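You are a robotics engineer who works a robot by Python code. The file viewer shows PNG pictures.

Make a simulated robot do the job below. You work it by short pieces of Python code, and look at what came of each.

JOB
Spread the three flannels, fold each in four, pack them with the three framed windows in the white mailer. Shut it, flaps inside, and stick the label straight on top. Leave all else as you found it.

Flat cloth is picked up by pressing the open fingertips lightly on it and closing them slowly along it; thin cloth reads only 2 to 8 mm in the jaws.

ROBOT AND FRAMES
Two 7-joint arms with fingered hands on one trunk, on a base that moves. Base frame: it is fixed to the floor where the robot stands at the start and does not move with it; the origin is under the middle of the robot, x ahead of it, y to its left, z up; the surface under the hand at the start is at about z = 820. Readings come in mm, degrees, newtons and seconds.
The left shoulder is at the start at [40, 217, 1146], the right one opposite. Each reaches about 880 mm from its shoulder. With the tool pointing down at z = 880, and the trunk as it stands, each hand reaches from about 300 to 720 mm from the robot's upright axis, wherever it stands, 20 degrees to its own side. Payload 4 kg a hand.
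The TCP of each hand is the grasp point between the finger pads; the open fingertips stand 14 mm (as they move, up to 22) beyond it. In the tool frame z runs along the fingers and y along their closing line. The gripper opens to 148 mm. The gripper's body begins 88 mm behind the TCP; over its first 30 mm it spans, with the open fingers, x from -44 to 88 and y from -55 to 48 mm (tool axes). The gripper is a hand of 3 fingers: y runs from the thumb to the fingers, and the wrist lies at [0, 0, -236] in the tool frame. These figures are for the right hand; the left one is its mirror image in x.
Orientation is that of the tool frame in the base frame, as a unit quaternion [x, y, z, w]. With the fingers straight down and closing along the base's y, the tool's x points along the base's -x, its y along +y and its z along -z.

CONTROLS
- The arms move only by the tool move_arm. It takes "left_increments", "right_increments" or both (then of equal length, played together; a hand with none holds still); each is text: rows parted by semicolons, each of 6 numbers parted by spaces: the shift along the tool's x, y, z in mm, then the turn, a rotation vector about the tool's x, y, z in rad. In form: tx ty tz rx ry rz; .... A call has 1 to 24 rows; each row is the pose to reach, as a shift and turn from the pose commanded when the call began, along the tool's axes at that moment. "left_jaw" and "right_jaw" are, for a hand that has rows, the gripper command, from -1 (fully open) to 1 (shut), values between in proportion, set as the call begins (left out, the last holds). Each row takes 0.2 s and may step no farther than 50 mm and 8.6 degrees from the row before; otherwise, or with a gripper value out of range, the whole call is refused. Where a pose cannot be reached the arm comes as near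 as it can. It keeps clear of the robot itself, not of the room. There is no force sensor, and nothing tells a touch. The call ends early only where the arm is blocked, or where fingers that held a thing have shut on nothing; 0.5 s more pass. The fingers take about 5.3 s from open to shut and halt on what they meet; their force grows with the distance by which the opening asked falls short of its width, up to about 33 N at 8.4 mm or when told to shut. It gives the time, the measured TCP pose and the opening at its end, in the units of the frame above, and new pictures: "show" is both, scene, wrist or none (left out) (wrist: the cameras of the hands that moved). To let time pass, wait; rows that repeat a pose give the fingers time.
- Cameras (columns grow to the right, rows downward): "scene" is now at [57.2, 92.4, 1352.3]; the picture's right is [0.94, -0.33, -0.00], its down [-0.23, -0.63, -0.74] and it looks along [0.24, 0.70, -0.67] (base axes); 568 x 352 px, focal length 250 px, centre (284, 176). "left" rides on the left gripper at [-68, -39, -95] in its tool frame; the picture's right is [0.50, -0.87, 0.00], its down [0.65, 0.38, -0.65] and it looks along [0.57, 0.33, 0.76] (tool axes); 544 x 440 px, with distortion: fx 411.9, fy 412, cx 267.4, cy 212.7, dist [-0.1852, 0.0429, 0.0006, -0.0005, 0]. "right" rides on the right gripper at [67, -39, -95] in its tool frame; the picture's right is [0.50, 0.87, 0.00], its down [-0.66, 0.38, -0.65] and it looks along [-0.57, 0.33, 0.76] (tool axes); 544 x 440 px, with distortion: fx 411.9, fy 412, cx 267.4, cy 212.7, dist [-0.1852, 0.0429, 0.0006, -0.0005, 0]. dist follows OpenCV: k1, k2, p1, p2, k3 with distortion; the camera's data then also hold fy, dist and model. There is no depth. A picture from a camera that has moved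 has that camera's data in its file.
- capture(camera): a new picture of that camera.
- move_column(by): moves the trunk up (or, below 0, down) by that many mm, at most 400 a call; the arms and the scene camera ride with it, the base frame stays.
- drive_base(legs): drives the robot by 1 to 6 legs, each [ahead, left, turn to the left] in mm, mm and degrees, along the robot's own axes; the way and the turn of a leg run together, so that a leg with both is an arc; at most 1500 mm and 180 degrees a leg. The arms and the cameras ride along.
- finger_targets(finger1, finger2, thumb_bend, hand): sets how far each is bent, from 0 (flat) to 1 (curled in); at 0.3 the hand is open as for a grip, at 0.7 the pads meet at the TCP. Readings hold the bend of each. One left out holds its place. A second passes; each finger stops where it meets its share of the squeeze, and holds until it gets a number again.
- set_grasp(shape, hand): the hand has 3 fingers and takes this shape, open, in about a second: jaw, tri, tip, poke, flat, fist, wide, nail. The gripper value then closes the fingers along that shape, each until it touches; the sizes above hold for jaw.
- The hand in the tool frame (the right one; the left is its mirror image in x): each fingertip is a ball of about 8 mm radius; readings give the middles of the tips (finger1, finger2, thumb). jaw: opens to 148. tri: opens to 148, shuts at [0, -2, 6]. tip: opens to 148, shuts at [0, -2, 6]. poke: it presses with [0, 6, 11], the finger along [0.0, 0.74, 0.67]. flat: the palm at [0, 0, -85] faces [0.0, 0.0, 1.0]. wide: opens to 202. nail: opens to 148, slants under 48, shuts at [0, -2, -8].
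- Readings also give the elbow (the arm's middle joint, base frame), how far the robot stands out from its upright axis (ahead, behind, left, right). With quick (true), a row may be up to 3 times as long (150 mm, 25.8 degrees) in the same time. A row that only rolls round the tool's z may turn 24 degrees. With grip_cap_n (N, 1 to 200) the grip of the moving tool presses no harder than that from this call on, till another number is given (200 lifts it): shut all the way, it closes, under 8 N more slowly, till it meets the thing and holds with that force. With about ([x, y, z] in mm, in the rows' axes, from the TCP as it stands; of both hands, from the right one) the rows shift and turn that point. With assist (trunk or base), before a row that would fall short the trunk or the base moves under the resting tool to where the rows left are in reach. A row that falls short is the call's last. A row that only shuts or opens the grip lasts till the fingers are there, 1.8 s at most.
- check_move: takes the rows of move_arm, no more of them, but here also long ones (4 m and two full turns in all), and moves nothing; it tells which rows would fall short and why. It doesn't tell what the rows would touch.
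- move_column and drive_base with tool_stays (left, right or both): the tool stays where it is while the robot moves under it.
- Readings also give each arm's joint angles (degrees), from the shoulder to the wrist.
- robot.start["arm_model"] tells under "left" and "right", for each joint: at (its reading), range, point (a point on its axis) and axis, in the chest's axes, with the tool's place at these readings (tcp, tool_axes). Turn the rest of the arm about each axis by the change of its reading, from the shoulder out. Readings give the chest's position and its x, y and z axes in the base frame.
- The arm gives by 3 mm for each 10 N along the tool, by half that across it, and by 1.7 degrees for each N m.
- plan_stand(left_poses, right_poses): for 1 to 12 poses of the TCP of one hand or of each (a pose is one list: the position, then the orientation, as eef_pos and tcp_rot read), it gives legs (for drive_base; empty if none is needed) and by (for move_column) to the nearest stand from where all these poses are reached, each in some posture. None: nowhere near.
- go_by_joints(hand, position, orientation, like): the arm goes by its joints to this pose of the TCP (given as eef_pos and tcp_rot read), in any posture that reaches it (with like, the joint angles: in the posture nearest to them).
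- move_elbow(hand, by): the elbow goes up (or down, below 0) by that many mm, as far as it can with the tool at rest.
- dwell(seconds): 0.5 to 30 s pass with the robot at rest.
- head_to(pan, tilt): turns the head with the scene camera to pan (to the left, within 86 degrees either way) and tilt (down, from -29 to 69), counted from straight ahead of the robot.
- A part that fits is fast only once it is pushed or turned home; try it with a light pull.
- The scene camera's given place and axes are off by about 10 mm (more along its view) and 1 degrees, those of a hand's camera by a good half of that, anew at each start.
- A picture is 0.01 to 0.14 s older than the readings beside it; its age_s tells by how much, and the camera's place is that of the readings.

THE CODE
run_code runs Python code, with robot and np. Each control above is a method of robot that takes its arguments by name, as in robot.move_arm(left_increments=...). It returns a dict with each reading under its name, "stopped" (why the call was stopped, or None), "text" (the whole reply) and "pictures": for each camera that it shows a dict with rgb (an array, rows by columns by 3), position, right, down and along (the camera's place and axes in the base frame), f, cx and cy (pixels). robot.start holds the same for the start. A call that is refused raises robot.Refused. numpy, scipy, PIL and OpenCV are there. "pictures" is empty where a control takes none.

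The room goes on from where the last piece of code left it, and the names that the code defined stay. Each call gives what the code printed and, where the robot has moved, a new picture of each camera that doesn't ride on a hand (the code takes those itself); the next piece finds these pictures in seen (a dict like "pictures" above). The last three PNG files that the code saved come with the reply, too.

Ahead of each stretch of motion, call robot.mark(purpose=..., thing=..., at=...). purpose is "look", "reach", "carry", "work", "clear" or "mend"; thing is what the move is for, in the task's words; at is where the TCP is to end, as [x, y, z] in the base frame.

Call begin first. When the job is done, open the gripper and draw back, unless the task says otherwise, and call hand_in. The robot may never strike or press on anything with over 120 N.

Request:
begin()

```text
The code runs in /workdir/runs/start0.
time: 0.0
left_eef_pos: [404.5, 464.3, 998.4]
left_tcp_rot: [0.0, 1.0, -0.001, 0.0]
left_gripper_width: 147.9
left_shape: jaw
left_bend: [0.3, 0.3, 0.3]
left_fingertips: [[-70.5, 41.2, 6.0], [71.6, 41.2, 5.9], [-0.5, -82.3, 5.8]]
left_joint angles: [82.5, 75.7, -63.3, 104.9, -141.1, 140.5, -115.0]
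left_elbow: [157.0, 564.0, 1144.0]
right_eef_pos: [447.5, 67.5, 958.5]
right_tcp_rot: [0.0, 1.0, 0.0, -0.001]
right_gripper_width: 147.9
right_shape: jaw
right_bend: [0.3, 0.3, 0.3]
right_fingertips: [[71.2, 40.1, 6.0], [-70.9, 40.9, 5.6], [0.1, -82.0, 6.5]]
right_joint angles: [93.7, 3.8, -85.4, 91.9, -125.0, 116.2, 139.7]
right_elbow: [405.0, -211.0, 1172.0]
trunk travel left (down, up): [-316.0, 189.0]
robot x, y, heading: [1.1, -0.5, 0.1]
stands out: [530.0, 280.0, 640.0, 280.0]
chest position: [4.7, 2.6, 1145.1]
chest axes: [[1.0, 0.0, -0.0041], [0.0, 1.0, -0.0023], [0.0041, 0.0023, 1.0]]
head pan, tilt: [70.5, 42.2]
at 0 s; pictures: scene
```

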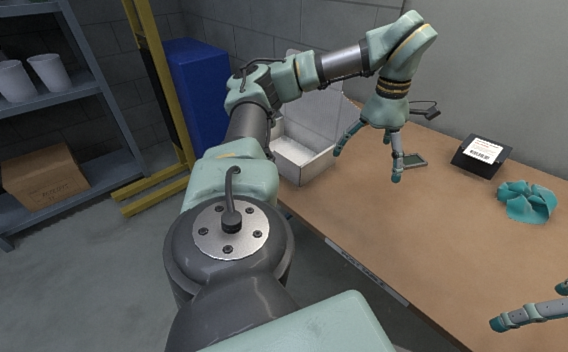

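```python
from PIL import Image
import json
print(robot.start.keys())
print(robot.start['arm_model'])
print([m for m in dir(robot) if not m.startswith('_')])
for c in ['scene','left','right']:
    r=robot.capture(camera=c)
    p=r['pictures'][c]
    print({k:v for k,v in p.items() if k!='rgb'})
    im=Image.fromarray(p['rgb']); im=im.resize((im.width*2,im.height*2),Image.LANCZOS); im.save(f'{c}0.png')
```

```text
dict_keys(['stopped', 'text', 'time', 'left_eef_pos', 'left_tcp_rot', 'left_gripper_width', 'left_shape', 'left_bend', 'left_fingertips', 'left_joint angles', 'left_elbow', 'right_eef_pos', 'right_tcp_rot', 'right_gripper_width', 'right_shape', 'right_bend', 'right_fingertips', 'right_joint angles', 'right_elbow', 'trunk travel left (down, up)', 'robot x, y, heading', 'stands out', 'chest position', 'chest axes', 'head pan, tilt', 'pictures', 'arm_model'])
{'left': {'at': [82.55, 75.72, -63.3, 104.95, -141.11, 140.45, -114.99], 'range': [[-66.0, 170.0], [-23.0, 147.0], [-147.0, 147.0], [2.0, 144.0], [-164.0, 164.0], [-164.0, 164.0], [-172.0, 172.0]], 'point': [[35.3, 143.8, 1.3], [35.3, 213.9, 1.5], [62.1, 320.1, -1.7], [152.2, 561.2, 1.1], [239.4, 546.5, 32.4], [394.5, 458.9, 95.2], [394.9, 459.1, 40.2]], 'axis': [[0.0, -1.0, -0.0023], [0.1257, -0.0023, 0.9921], [-0.2447, -0.9692, 0.0288], [0.3197, -0.1087, -0.9413], [-0.8213, 0.4636, -0.3325], [-0.3694, 0.7832, 0.5001], [-0.0074, -0.0034, 1.0]], 'slides': [False, False, False, False, False, False, False], 'tcp': [396.3, 459.7, -140.5], 'tool_axes': [[-1.0, 0.0002, -0.0074], [0.0002, 1.0, 0.0034], [0.0074, 0.0034, -1.0]]}, 'right': {'at': [93.7, 3.81, -85.36, 91.92, -125.0, 116.16, 139.67], 'range': [[-66.0, 170.0], [-23.0, 147.0], [-147.0, 147.0], [2.0, 144.0], [-164.0, 164.0], [-164.0, 164.0], [-172.0, 172.0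]], 'point': [[35.3, -149.1, 0.6], [35.3, -219.2, 0.5], [144.4, -226.5, 8.0], [400.7, -213.7, 28.1], [433.1, -126.1, 37.8], [438.2, 62.0, 53.9], [438.5, 62.3, -1.1]], 'axis': [[0.0, -1.0, -0.0023], [0.0687, 0.0023, -0.9976], [0.9954, -0.0667, 0.0684], [-0.0738, -0.0831, 0.9938], [0.0271, 0.996, 0.0853], [-0.6569, 0.563, -0.5015], [0.0059, 0.0047, -1.0]], 'slides': [False, False, False, False, False, False, False], 'tcp': [439.6, 63.1, -181.8], 'tool_axes': [[-1.0, 0.0004, -0.006], [0.0004, 1.0, 0.0047], [0.0059, 0.0047, -1.0]]}}
['Refused', 'start']
{'position': array([  57.2,   92.4, 1352.3]), 'right': array([ 0.9427, -0.3335, -0.0031]), 'down': array([-0.2269, -0.6346, -0.7388]), 'along': array([ 0.2444,  0.6972, -0.6739]), 'f': 250.5, 'cx': 284.0, 'cy': 176.0, 'age_s': 0.051}
{'position': array([ 470.8,  425.4, 1093.5]), 'right': array([-0.5001, -0.8659,  0.0023]), 'down': array([-0.6542,  0.3794,  0.6543]), 'along': array([-0.5674,  0.3257, -0.7563]), 'f': 411.9, 'cx': 267.4, 'cy': 212.7, 'fy': 412.0, 'dist': array([-0.1852,  0.0429,  0.0006, -0.0005,  0.    ]), 'model': 'radial', 'age_s': 0.053}
{'position': array([ 379.7,   29.1, 1053.6]), 'right': array([-0.4997,  0.8662,  0.0009]), 'down': array([0.6572, 0.3785, 0.6518]), 'along': array([ 0.5641,  0.3263, -0.7584]), 'f': 411.9, 'cx': 267.4, 'cy': 212.7, 'fy': 412.0, 'dist': array([-0.1852,  0.0429,  0.0006, -0.0005,  0.    ]), 'model': 'radial', 'age_s': 0.021}
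at 0 s; pictures: scene0.png, left0.png, right0.png
```

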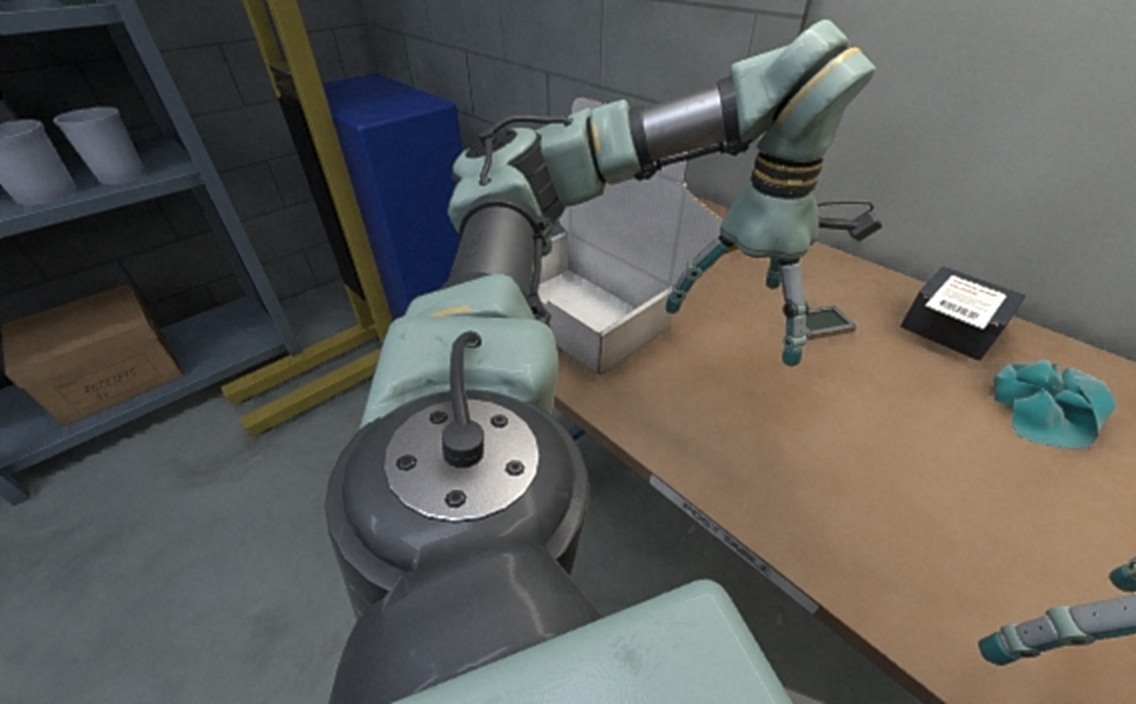

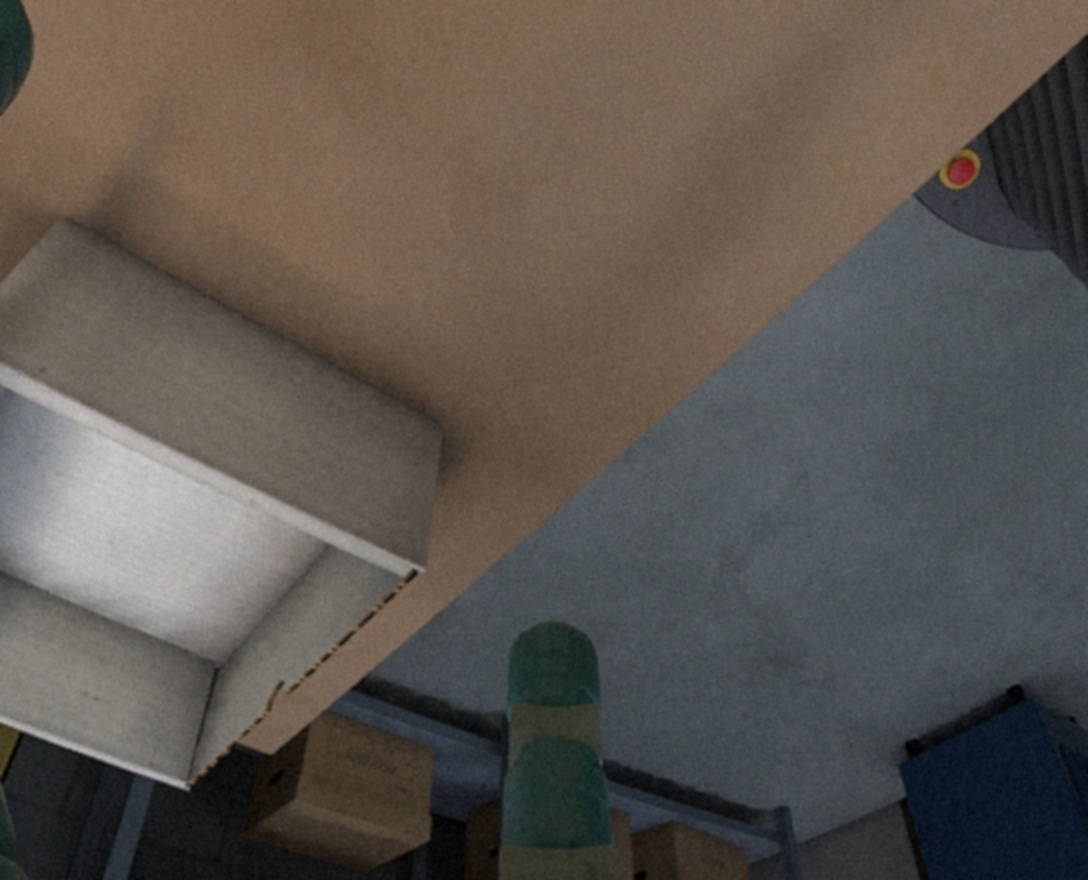

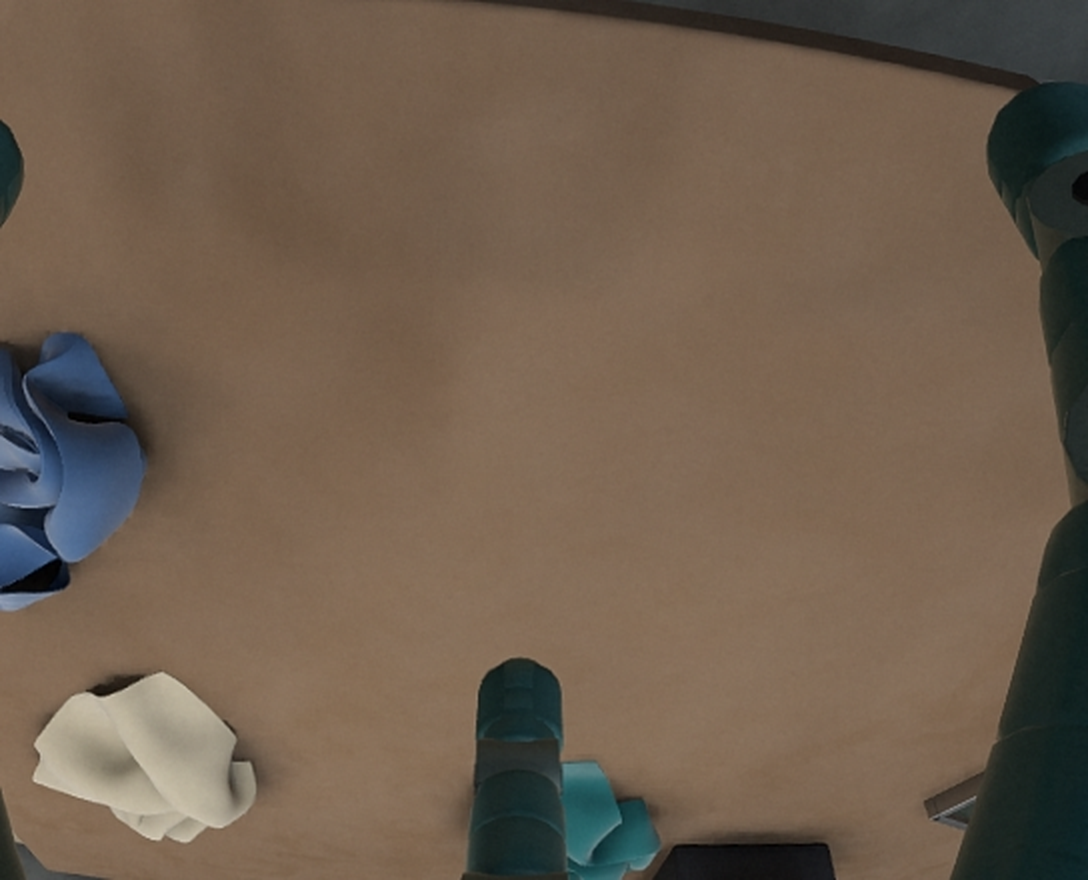

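```python
import cv2
from scipy.spatial.transform import Rotation as R, Slerp
def save(p,name,s=2):
    im=Image.fromarray(p['rgb']); im=im.resize((int(im.width*s),int(im.height*s)),Image.LANCZOS); im.save(name)
P={}
P['s0']=robot.start['pictures']['scene']
P['l0']=robot.capture(camera='left')['pictures']['left']
P['r0']=robot.capture(camera='right')['pictures']['right']
robot.mark(purpose='look',thing='the table with flannels, windows, mailer and label',at=[447.5,67.5,958.5])
r=robot.head_to(pan=30,tilt=42); P['s1']=r['pictures']['scene']; save(P['s1'],'s1.png')
r=robot.head_to(pan=-15,tilt=42); P['s2']=r['pictures']['scene']; save(P['s2'],'s2.png')
print(r['text'])
```

```text
time: 3.0
left_eef_pos: [404.6, 464.3, 998.0]
left_tcp_rot: [0.0, 1.0, -0.001, -0.001]
left_gripper_width: 147.9
left_shape: jaw
left_bend: [0.3, 0.3, 0.3]
left_fingertips: [[-70.5, 41.2, 6.0], [71.6, 41.2, 5.9], [-0.5, -82.3, 5.8]]
left_joint angles: [82.5, 75.7, -63.3, 104.9, -141.0, 140.4, -115.0]
left_elbow: [157.0, 564.0, 1144.0]
right_eef_pos: [447.4, 68.0, 958.2]
right_tcp_rot: [0.0, 1.0, -0.001, -0.002]
right_gripper_width: 147.9
right_shape: jaw
right_bend: [0.3, 0.3, 0.3]
right_fingertips: [[71.2, 40.1, 6.0], [-70.9, 40.9, 5.6], [0.1, -82.0, 6.5]]
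right_joint angles: [93.7, 3.7, -85.4, 91.8, -125.0, 116.2, 139.6]
right_elbow: [405.0, -210.0, 1172.0]
trunk travel left (down, up): [-316.0, 189.0]
robot x, y, heading: [1.1, -0.5, 0.1]
stands out: [530.0, 280.0, 640.0, 280.0]
chest position: [4.8, 2.6, 1145.1]
chest axes: [[1.0, 0.0, -0.0042], [0.0, 1.0, -0.0023], [0.0042, 0.0023, 1.0]]
head pan, tilt: [-15.0, 42.0]
at 3 s; pictures: scene, s1.png, s2.png
```

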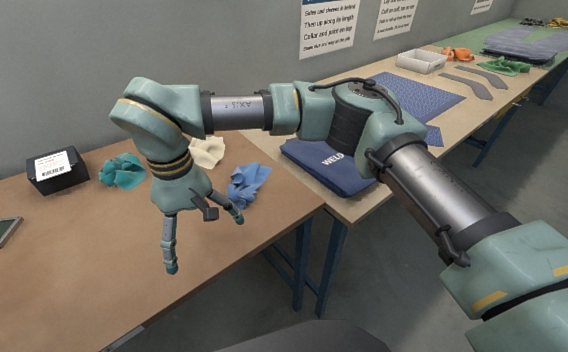

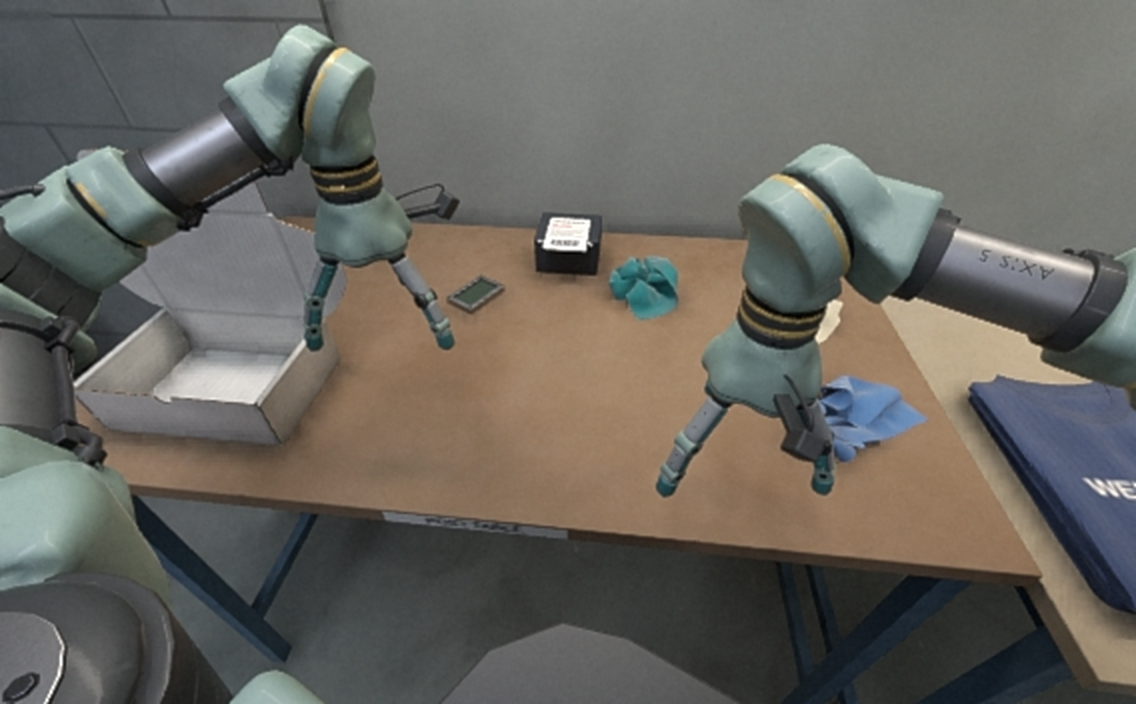

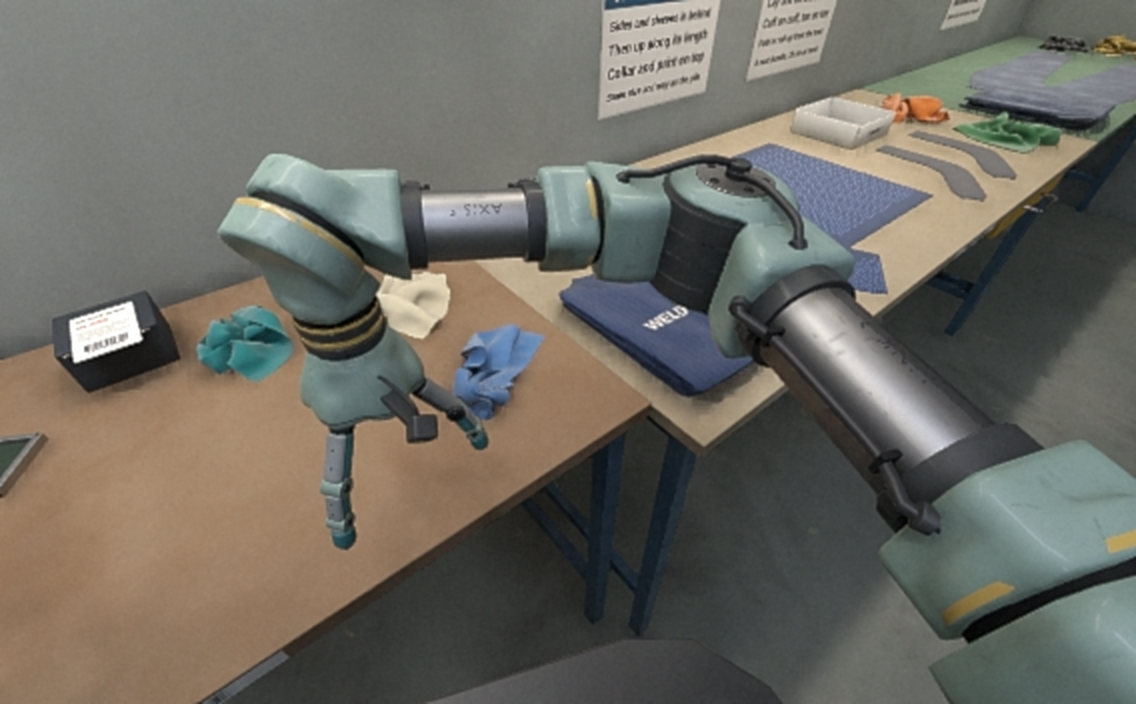

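```python
def ray(p,u,v):
    if 'dist' in p:
        K=np.array([[p['f'],0,p['cx']],[0,p['fy'],p['cy']],[0,0,1.]])
        xy=cv2.undistortPointsIter(np.array([[[u,v]]],float),K,np.array(p['dist']),None,None,(3,50,1e-9))[0,0]
    else: xy=[(u-p['cx'])/p['f'],(v-p['cy'])/p['f']]
    d=p['along']+xy[0]*p['right']+xy[1]*p['down']
    return np.array(p['position'],float),d/np.linalg.norm(d)
def onz(p,u,v,z=820):
    o,d=ray(p,u,v); return o+d*(z-o[2])/d[2]
def proj(p,X):
    X=np.asarray(X,float)-p['position']
    z=X@p['along']; x=(X@p['right'])/z; y=(X@p['down'])/z
    if 'dist' in p:
        k1,k2,p1,p2,k3=p['dist']; r2=x*x+y*y; f=1+k1*r2+k2*r2*r2
        x,y=x*f+2*p1*x*y+p2*(r2+2*x*x), y*f+p1*(r2+2*y*y)+2*p2*x*y
        u,v=x*p['f']+p['cx'],y*p['fy']+p['cy']
        bad=(z<=0)|(r2>1.6)
    else:
        u,v=x*p['f']+p['cx'],y*p['f']+p['cy']; bad=z<=0
    return np.stack([np.where(bad,-1e4,u),np.where(bad,-1e4,v)],-1)
def tri(obs):
    A=np.zeros((3,3));b=np.zeros(3)
    for p,u,v in obs:
        o,d=ray(p,u,v);M=np.eye(3)-np.outer(d,d);A+=M;b+=M@o
    X=np.linalg.solve(A,b)
    return X,[np.round(proj(p,X)-[u,v],1) for p,u,v in obs]
for k in ['s0','s1','s2']: print(k,{a:b for a,b in P[k].items() if a!='rgb'})
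s=P['s1']
for n,(u,v) in dict(fl=(130,487),fr=(1040,575),br=(862,250),bl=(280,217),win=(476,294),lab=(567,272),teal=(645,295),blue=(870,420),boxfr=(280,443),boxbr=(340,360)).items():
    print(n,onz(s,u/2,v/2).round())
print(tri([(P['s1'],520,288),(P['s2'],651/2,403/2)]))
print(onz(P['s2'],651/2,403/2))
print(onz(P['l0'],440/2,430/2),onz(P['l0'],65/2,220/2), onz(P['l0'],1085/2,38/2),onz(P['l0'],275/2,750/2), onz(P['s0'],600/2,371/2))
```

```text
s0 {'position': array([  57.2,   92.4, 1352.3]), 'right': array([ 0.9427, -0.3335, -0.0031]), 'down': array([-0.2269, -0.6346, -0.7388]), 'along': array([ 0.2444,  0.6972, -0.6739]), 'f': 250.5, 'cx': 284.0, 'cy': 176.0, 'age_s': 0.051}
s1 {'position': array([ 107.6,   50.6, 1352.4]), 'right': array([ 5.015e-01, -8.651e-01, -1.000e-04]), 'down': array([-0.5824, -0.3375, -0.7395]), 'along': array([ 0.6398,  0.3709, -0.6731]), 'f': 250.5, 'cx': 284.0, 'cy': 176.0, 'age_s': 0.024}
s2 {'position': array([ 117.2,  -21.5, 1352.5]), 'right': array([-0.2585, -0.966 ,  0.0033]), 'down': array([-0.6499,  0.1714, -0.7404]), 'along': array([ 0.7147, -0.1935, -0.6721]), 'f': 250.5, 'cx': 284.0, 'cy': 176.0, 'age_s': 0.048}
fl [135. 683. 820.]
fr [ 561. -265.  820.]
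br [1180.  -19.  820.]
bl [ 679. 1128.  820.]
win [665. 566. 820.]
lab [810. 460. 820.]
teal [816. 300. 820.]
blue [702. -85. 820.]
boxfr [270. 583. 820.]
boxbr [420. 641. 820.]
(array([ 535.06050982, -250.88111841,  843.04203222]), [array([-0. ,  1.9]), array([-0.6, -1.3])])
[ 549.03064139 -261.10540525  820.        ]
[284.31300364 580.76255884 820.        ] [446.53757323 646.98176044 820.        ] [323.43209259 290.62242317 820.        ] [ 92.80905898 857.84573084 820.        ] [281.61398393 586.57754062 820.        ]
at 3 s; pictures: none, as the robot has not moved
```

```python
TH=np.radians(24.2)
A_=np.array([np.cos(TH),np.sin(TH),0]);B_=np.array([-np.sin(TH),np.cos(TH),0]);Z_=np.array([0,0,1.])
def W(a,b,z=820): return a*A_+b*B_+z*Z_
def T(X): X=np.asarray(X,float); return np.array([X@A_,X@B_,X[2]])
def top(p,a0,a1,b0,b1,z=820,s=1.0,grid=50,name=None,gain=1.0):
    aa=np.arange(a1,a0,-1/s);bb=np.arange(b1,b0,-1/s)
    X=aa[:,None,None]*A_+bb[None,:,None]*B_+z*Z_
    uv=proj(p,X).astype(np.float32)
    im=cv2.remap(p['rgb'],uv[...,0],uv[...,1],cv2.INTER_CUBIC)
    im=np.clip(im*gain,0,255).astype(np.uint8)
    if grid:
        o=im.copy()
        for a in np.arange(np.ceil(a0/grid)*grid,a1,grid):
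            y=int(round((a1-a)*s));cv2.line(o,(0,y),(im.shape[1],y),(255,255,0),1)
        for b in np.arange(np.ceil(b0/grid)*grid,b1,grid):
            x=int(round((b1-b)*s));cv2.line(o,(x,0),(x,im.shape[0]),(255,255,0),1)
        im=cv2.addWeighted(im,.8,o,.2,0)
        for a in np.arange(np.ceil(a0/grid)*grid,a1,grid):
            y=int(round((a1-a)*s));cv2.putText(im,str(int(a)),(2,y-2),0,.4,(255,255,0),1)
        for b in np.arange(np.ceil(b0/grid)*grid,b1,grid):
            x=int(round((b1-b)*s));cv2.putText(im,str(int(b)),(x+2,12),0,.4,(255,255,0),1)
    if name: Image.fromarray(im).save(name)
    return im
top(P['s1'],350,1150,-550,850,name='t1.png',grid=100)
top(P['s0'],350,1150,-550,850,name='t0.png',grid=100)
def crop(p,u0,v0,u1,v1,s,name,gain=1.0):
    im=Image.fromarray(np.clip(p['rgb'][v0:v1,u0:u1]*gain,0,255).astype(np.uint8)); im=im.resize((int(im.width*s),int(im.height*s)),Image.BICUBIC); 
    if name: im.save(name)
    return np.array(im)
crop(P['s1'],20,60,350,240,4,'c.png');
```

```text
at 3 s; pictures: t1.png, t0.png, c.png
```

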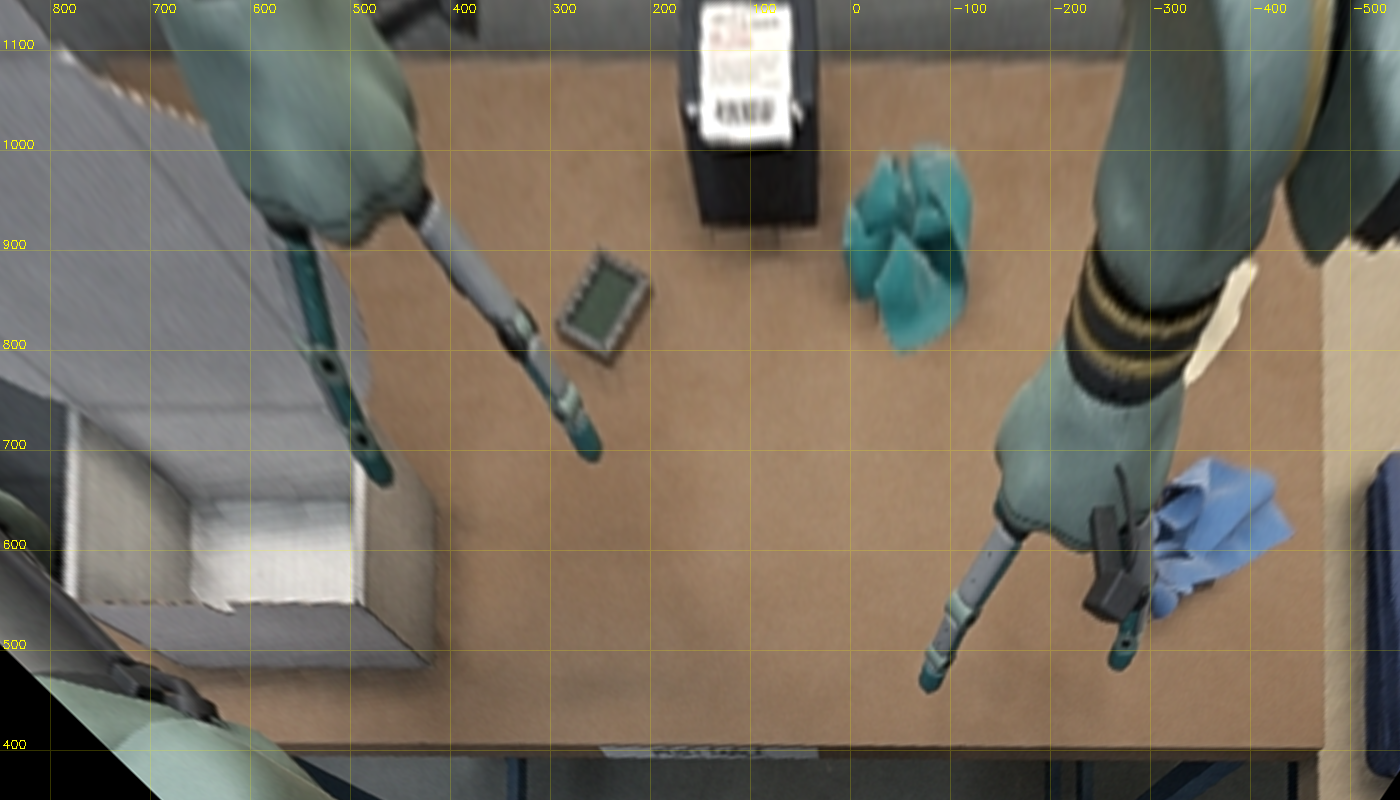

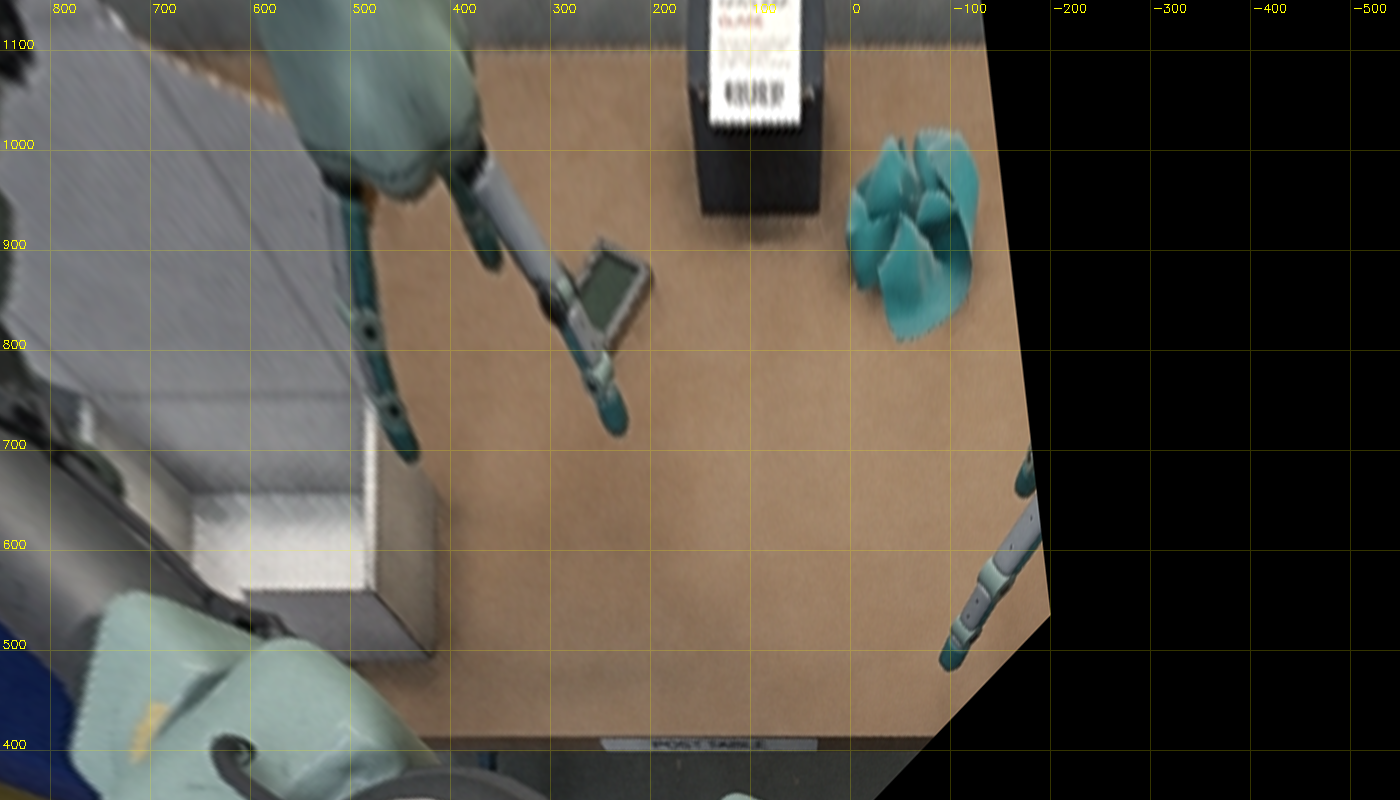

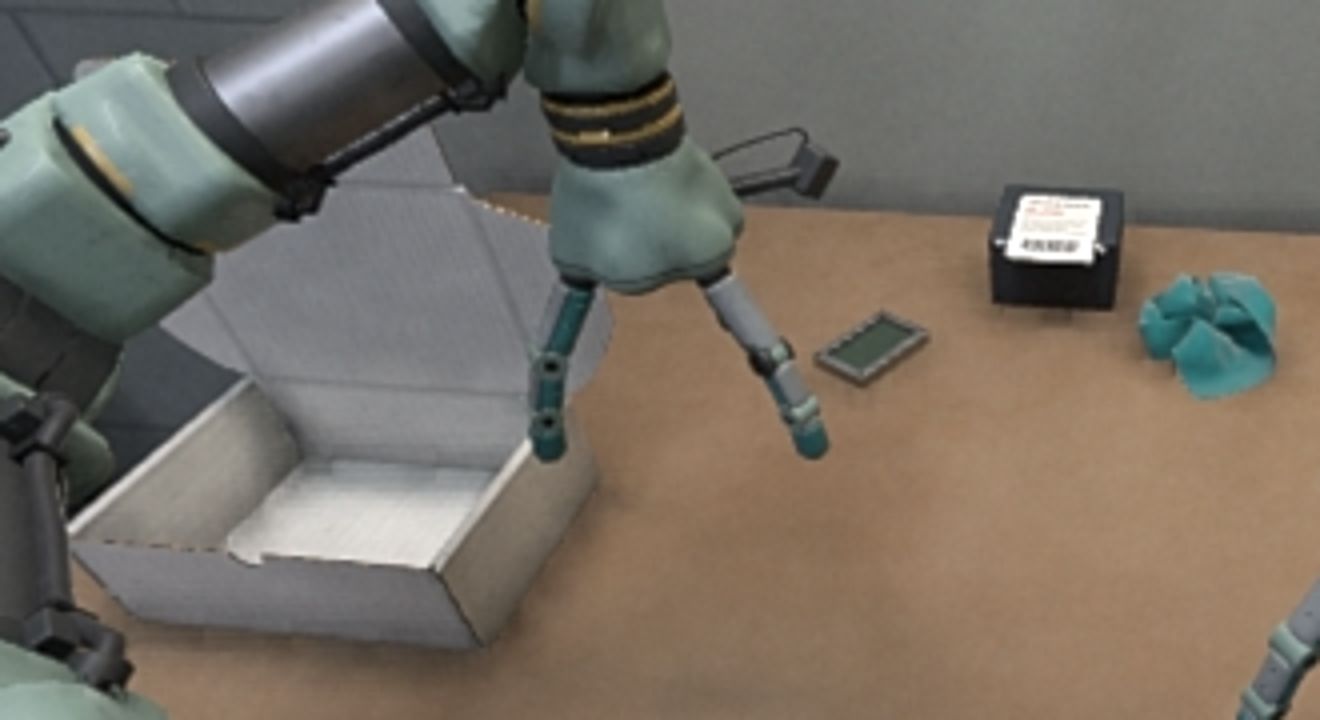

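```python
RT=R.from_euler('z',TH)
last=robot.capture(camera='scene')
cmd={}
def sync(r=None,hands=('left','right')):
    r=r or last
    for h in hands: cmd[h]=(np.array(r[h+'_eef_pos'],float),R.from_quat(r[h+'_tcp_rot']))
def oriT(z,th):
    z=np.array(z,float);z/=np.linalg.norm(z);y=-np.array(th,float);y-=z*(y@z);y/=np.linalg.norm(y)
    return RT*R.from_matrix(np.stack([np.cross(y,z),y,z],1))
def hd(d): return np.array([np.cos(np.radians(d)),np.sin(np.radians(d)),0])
def ori(thumb=0,lean=0,to=0):
    # thumb: heading of the thumb side (table axes); fingers lean by 'lean' degrees toward heading 'to'
    r0=oriT([0,0,-1],hd(thumb)); ax=RT.apply(np.cross([0,0,-1],hd(to)))
    return R.from_rotvec(ax*np.radians(lean))*r0
def Wv(v): return W(v[0],v[1],v[2])
def interp(start,wps,step,rstep,n=None,ease=True):
    ps=[start[0]]+[np.asarray(w[0],float) for w in wps]; rs=[start[1]]
    for w in wps: rs.append(w[1] if w[1] is not None else rs[-1])
    c=[max(np.linalg.norm(ps[i+1]-ps[i])/(wps[i][2] if len(wps[i])>2 else step),np.degrees((rs[i].inv()*rs[i+1]).magnitude())/rstep,1e-3) for i in range(len(wps))]
    S=np.concatenate([[0],np.cumsum(c)])
    if n is None: return int(np.ceil(S[-1]+(1 if ease and S[-1]>2 else 0)))
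    w=np.ones(n)
    if ease and n>3: w[0]=w[-1]=.5
    s=np.minimum(np.cumsum(w)/w.sum()*S[-1],S[-1])
    sl=Slerp(S,R.concatenate(rs)); ps=np.array(ps)
    return [(np.array([np.interp(t,S,ps[:,k]) for k in range(3)]),sl(t)) for t in s]
def rowtxt(c,poses):
    return '; '.join(' '.join('%.4f'%x for x in np.concatenate([c[1].inv().apply(p-c[0]),(c[1].inv()*q).as_rotvec()])) for p,q in poses)
def brief(r):
    s='t=%.1f stop=%s'%(r['time'],r['stopped'])
    for h in ('left','right'):
        q=RT.inv()*R.from_quat(r[h+'_tcp_rot']);m=q.as_matrix()
        e=T(r[h+'_eef_pos'])-T(cmd[h][0]) if h in cmd else np.zeros(3)
        s+='\n %s abz=%s err=%s z=%s th=%s w=%.1f bend=%s j=%s elb=%s'%(h[0],T(r[h+'_eef_pos']).round(1),e.round(1),m[:,2].round(2),(-m[:,1]).round(2),r[h+'_gripper_width'],r[h+'_bend'],np.round(r[h+'_joint angles']).astype(int),T(r[h+'_elbow']).round())
    print(s)
def play(poses,jaws={},quiet=False,**kw):
    global last
    n=len(next(iter(poses.values())))
    k=int(np.ceil(n/24)); cuts=[round(i*n/k) for i in range(k+1)]
    for i in range(k):
        a={}
        for h,pp in poses.items():
            a[h+'_increments']=rowtxt(cmd[h],pp[cuts[i]:cuts[i+1]])
            if i==0 and jaws.get(h) is not None: a[h+'_jaw']=float(jaws[h])
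        last=robot.move_arm(**a,**kw)
        for h,pp in poses.items(): cmd[h]=pp[cuts[i+1]-1]
        extra=[l for l in last['text'].split('\n') if not any(l.startswith(x) for x in ('time','left_','right_','trunk travel','robot x','stands out','chest ','head pan'))]
        if extra: print('  >>',extra)
        if last['stopped']:
            brief(last); print('STOPPED; resync'); sync(last,list(poses)); return False
    if not quiet: brief(last)
    return True
def plan(L=None,Rr=None,step=45,rstep=8,n=None,ease=True):
    ww={h:[(Wv(w[0]),)+tuple(w[1:]) for w in x] for h,x in (('left',L),('right',Rr)) if x}
    m=max([interp(cmd[h],w,step,rstep,None,ease) for h,w in ww.items()]+[n or 1])
    return {h:interp(cmd[h],w,step,rstep,m,ease) for h,w in ww.items()}
def go(L=None,Rr=None,lj=None,rj=None,step=45,rstep=8,n=None,ease=True,quiet=False,**kw):
    return play(plan(L,Rr,step,rstep,n,ease),{'left':lj,'right':rj},quiet,**kw)
def chk(L=None,Rr=None):
    a={}
    for h,x in (('left',L),('right',Rr)):
        if x: a[h+'_increments']=rowtxt(cmd[h],[(Wv(w[0]),w[1] if w[1] is not None else cmd[h][1]) for w in x])
    r=robot.check_move(**a); print([l for l in r['text'].split('\n') if not any(l.startswith(x) for x in ('time','left_','right_','trunk travel','robot x','stands out','chest ','head pan'))]); return r
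def mark(purpose,thing,abz): robot.mark(purpose=purpose,thing=thing,at=[float(x) for x in Wv(abz)])
def cap(c,key=None,s=None):
    p=robot.capture(camera=c)['pictures'][c]
    if key: P[key]=p
    if s: save(p,c+'.png',s)
    return p
def basepose(r=None):
    x,y,h=(r or last)['robot x, y, heading']; return T([x,y,0])[:2],h-np.degrees(TH)
def drive_to(a,b,head=0,**kw):
    global last
    x,y,h=last['robot x, y, heading']; tgt=W(a,b,0)[:2]-[x,y]; h=np.radians(h); dth=TH+np.radians(head)-h
    d=np.array([[np.cos(h),np.sin(h)],[-np.sin(h),np.cos(h)]])@tgt
    if abs(dth)>1e-4:
        V=np.array([[np.sin(dth),-(1-np.cos(dth))],[1-np.cos(dth),np.sin(dth)]])/dth; d=np.linalg.solve(V,d)
    last=robot.drive_base(legs=[[float(d[0]),float(d[1]),float(np.degrees(dth))]],**kw); sync(); brief(last); print(basepose(),last['stands out'])
sync(r); last=r
brief(r)
# ready poses in robot axes (the robot still faces base +x)
qready=R.from_matrix(np.array([[0,-1,0],[-1,0,0],[0,0,-1.]]).T)
x=chk(L=[(T([380,330,1030]),qready)],Rr=[(T([400,-250,1030]),qready)])
print(x.keys())
```

```text
t=3.0 stop=None
 l abz=[559.4 257.6 998. ] err=[0. 0. 0.] z=[-0. -0. -1.] th=[-0.41 -0.91  0.  ] w=147.9 bend=[0.3, 0.3, 0.3] j=[  82   76  -63  105 -141  140 -115] elb=[ 374.  450. 1144.]
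 r abz=[ 436.  -121.4  958.2] err=[0. 0. 0.] z=[-0. -0. -1.] th=[-0.41 -0.91  0.  ] w=147.9 bend=[0.3, 0.3, 0.3] j=[  94    4  -85   92 -125  116  140] elb=[ 283. -358. 1172.]
['every row is in reach', 'left fingertips at the last pose, as now bent (base frame): [[338.0, 400.0, 1026.0], [338.0, 258.0, 1025.0], [461.0, 329.0, 1026.0]]', 'right fingertips at the last pose, as now bent (base frame): [[358.0, -323.0, 1024.0], [358.0, -181.0, 1025.0], [481.0, -252.0, 1025.0]]']
dict_keys(['stopped', 'text', 'every row is in reach', 'left fingertips at the last pose, as now bent (base frame)', 'right fingertips at the last pose, as now bent (base frame)', 'pictures'])
at 3 s; pictures: scene
```

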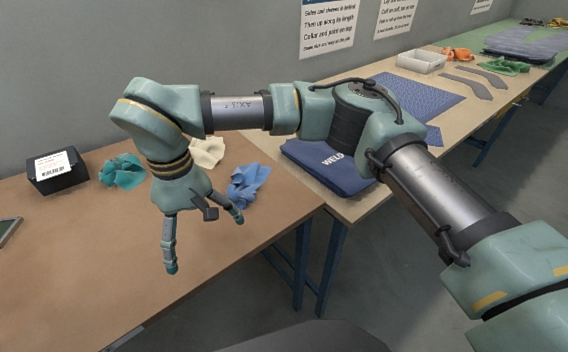

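```python
mark('reach','the flannels',T([420,-340,980]))
go(L=[(T([350,300,1000]),qready)],Rr=[(T([420,-340,980]),qready)])
mark('reach','the flannels',[590,-360,980])
drive_to(170,-20)
r=robot.head_to(pan=0,tilt=48); last=r; P['s3']=r['pictures']['scene']; save(P['s3'],'s3.png')
top(P['s3'],350,1150,-550,850,name='t1.png',grid=100)
cap('right','r1',2);
```

```text
>> ["left joints allow a turn about the tool's z of: [200.0, -170.0]", "right joints allow a turn about the tool's z of: [190.0, -190.0]"]
t=6.7 stop=None
 l abz=[ 440.9  129.9 1001.1] err=[-1.3 -0.3  1.1] z=[-0. -0. -1.] th=[ 0.91 -0.41 -0.  ] w=147.9 bend=[0.3, 0.3, 0.3] j=[  82   63  -58  131 -132  143   14] elb=[ 426.  391. 1135.]
 r abz=[ 242.1 -483.1  979.9] err=[-1.6 -0.8 -0.1] z=[ 0.  0. -1.] th=[ 0.91 -0.41  0.  ] w=147.9 bend=[0.3, 0.3, 0.3] j=[ 112   65 -105  116 -115  110   14] elb=[ -27. -574. 1207.]
t=8.8 stop=None
 l abz=[ 522.7  280.8 1000.9] err=[0. 0. 0.] z=[-0. -0. -1.] th=[ 1.    0.01 -0.  ] w=147.9 bend=[0.3, 0.3, 0.3] j=[  82   63  -58  131 -132  143   14] elb=[ 400.  512. 1135.]
 r abz=[ 595.5 -359.1  979.7] err=[0. 0. 0.] z=[-0.  0. -1.] th=[ 1.    0.01 -0.  ] w=147.9 bend=[0.3, 0.3, 0.3] j=[ 112   65 -105  115 -115  110   14] elb=[ 388. -554. 1208.]
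(array([178.38095769, -18.77215846]), np.float64(0.1999999999999993)) [510.0, 280.0, 600.0, 610.0]
at 10 s; pictures: scene, s3.png, t1.png, right.png
```

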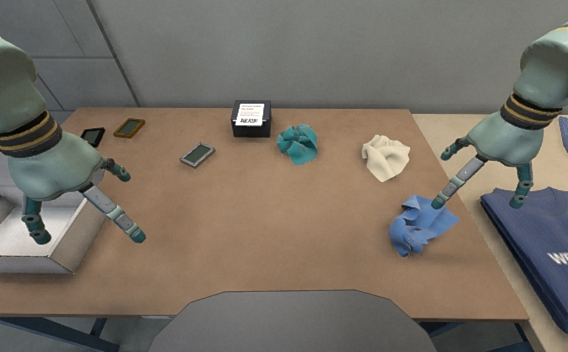

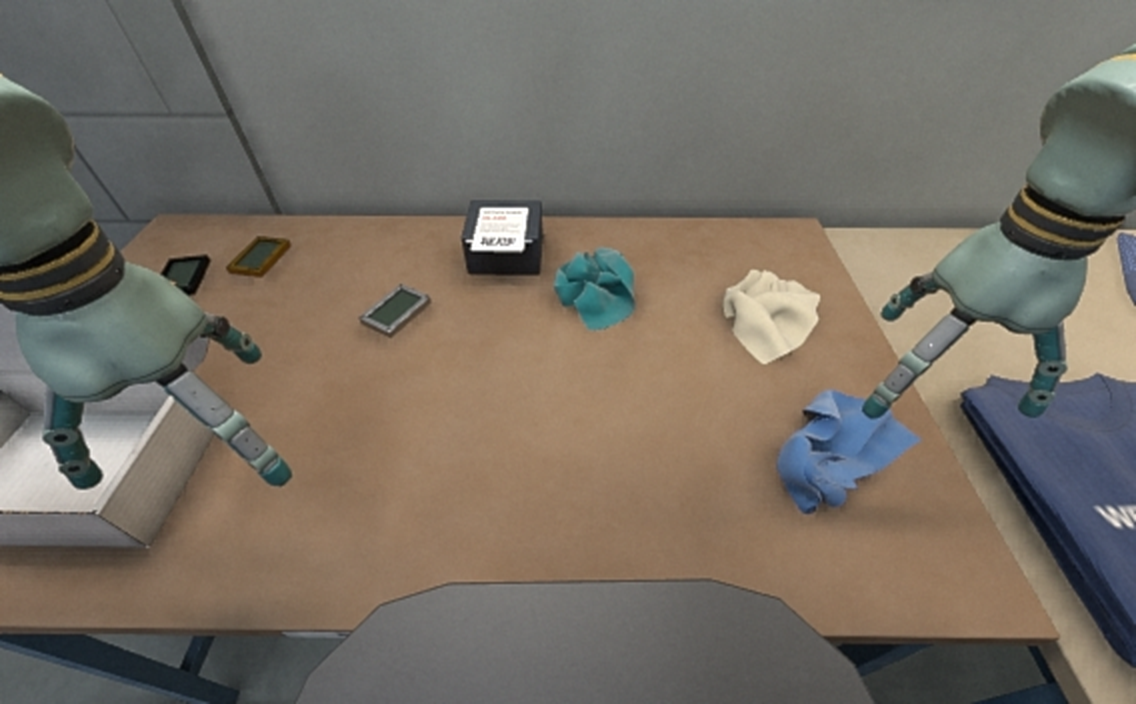

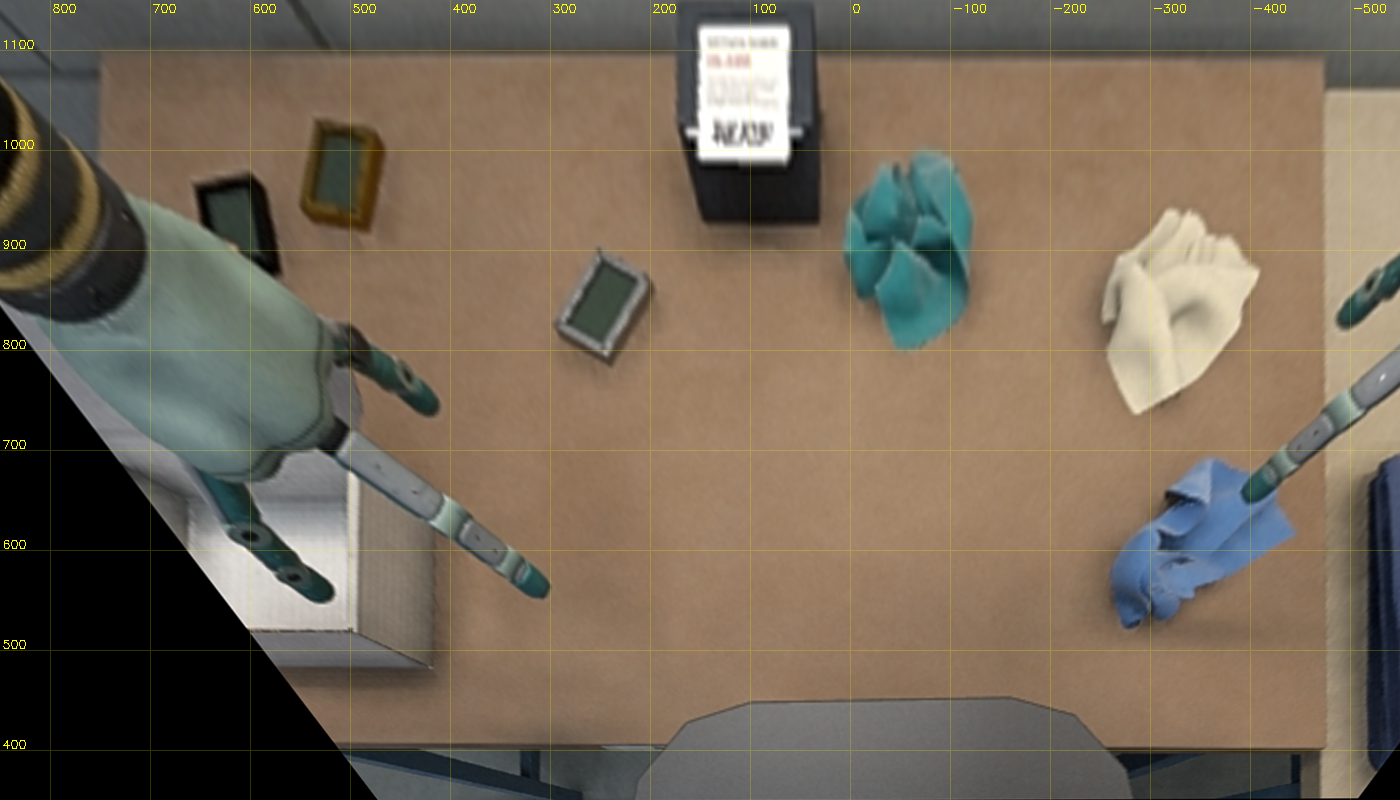

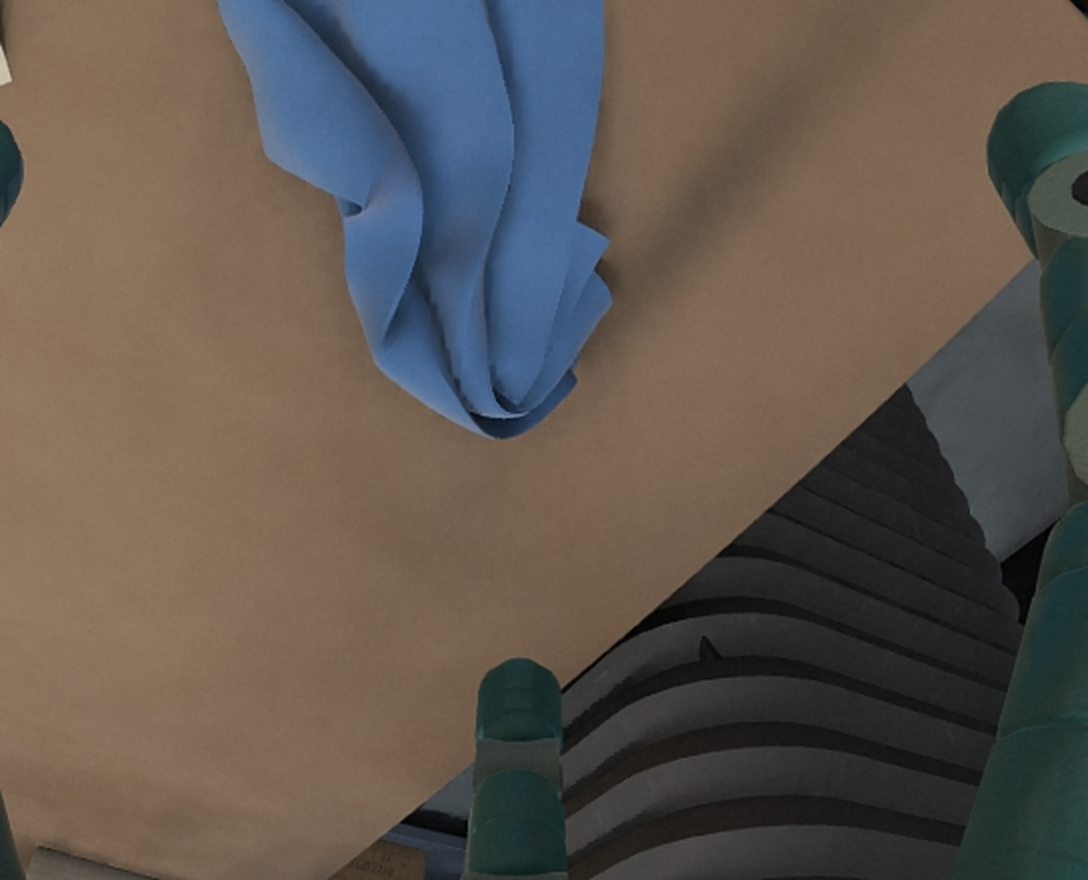

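```python
def jaw(w): return 1-w/74.
crop(P['s3'],370,180,480,270,8,'c.png')
mark('reach','corner of the blue flannel',[640,-440,925])
go(Rr=[([640,-440,925],ori(0))],rj=jaw(50))
print(last['right_fingertips'])
p=cap('right','r2',2)
top(p,480,750,-500,-220,z=824,s=3,name='t1.png',grid=20);
```

```text
>> ["right joints allow a turn about the tool's z of: [180.0, -170.0]"]
t=11.5 stop=None
 l abz=[ 521.5  280.6 1001.6] err=[-1.2 -0.2  0.7] z=[-0. -0. -1.] th=[ 1.    0.01 -0.  ] w=147.9 bend=[0.3, 0.3, 0.3] j=[  82   63  -58  131 -132  143   14] elb=[ 399.  512. 1135.]
 r abz=[ 638.4 -440.8  925.1] err=[-1.6 -0.8  0.1] z=[ 0.    0.01 -1.  ] th=[1.   0.01 0.  ] w=70.7 bend=[0.53, 0.53, 0.48] j=[ 105   67 -108   99 -117  103   -1] elb=[ 382. -561. 1182.]
[[33.4, 19.1, 5.9], [-33.3, 18.8, 5.8], [0.4, -49.2, 6.4]]
at 12 s; pictures: scene, c.png, right.png, t1.png
```

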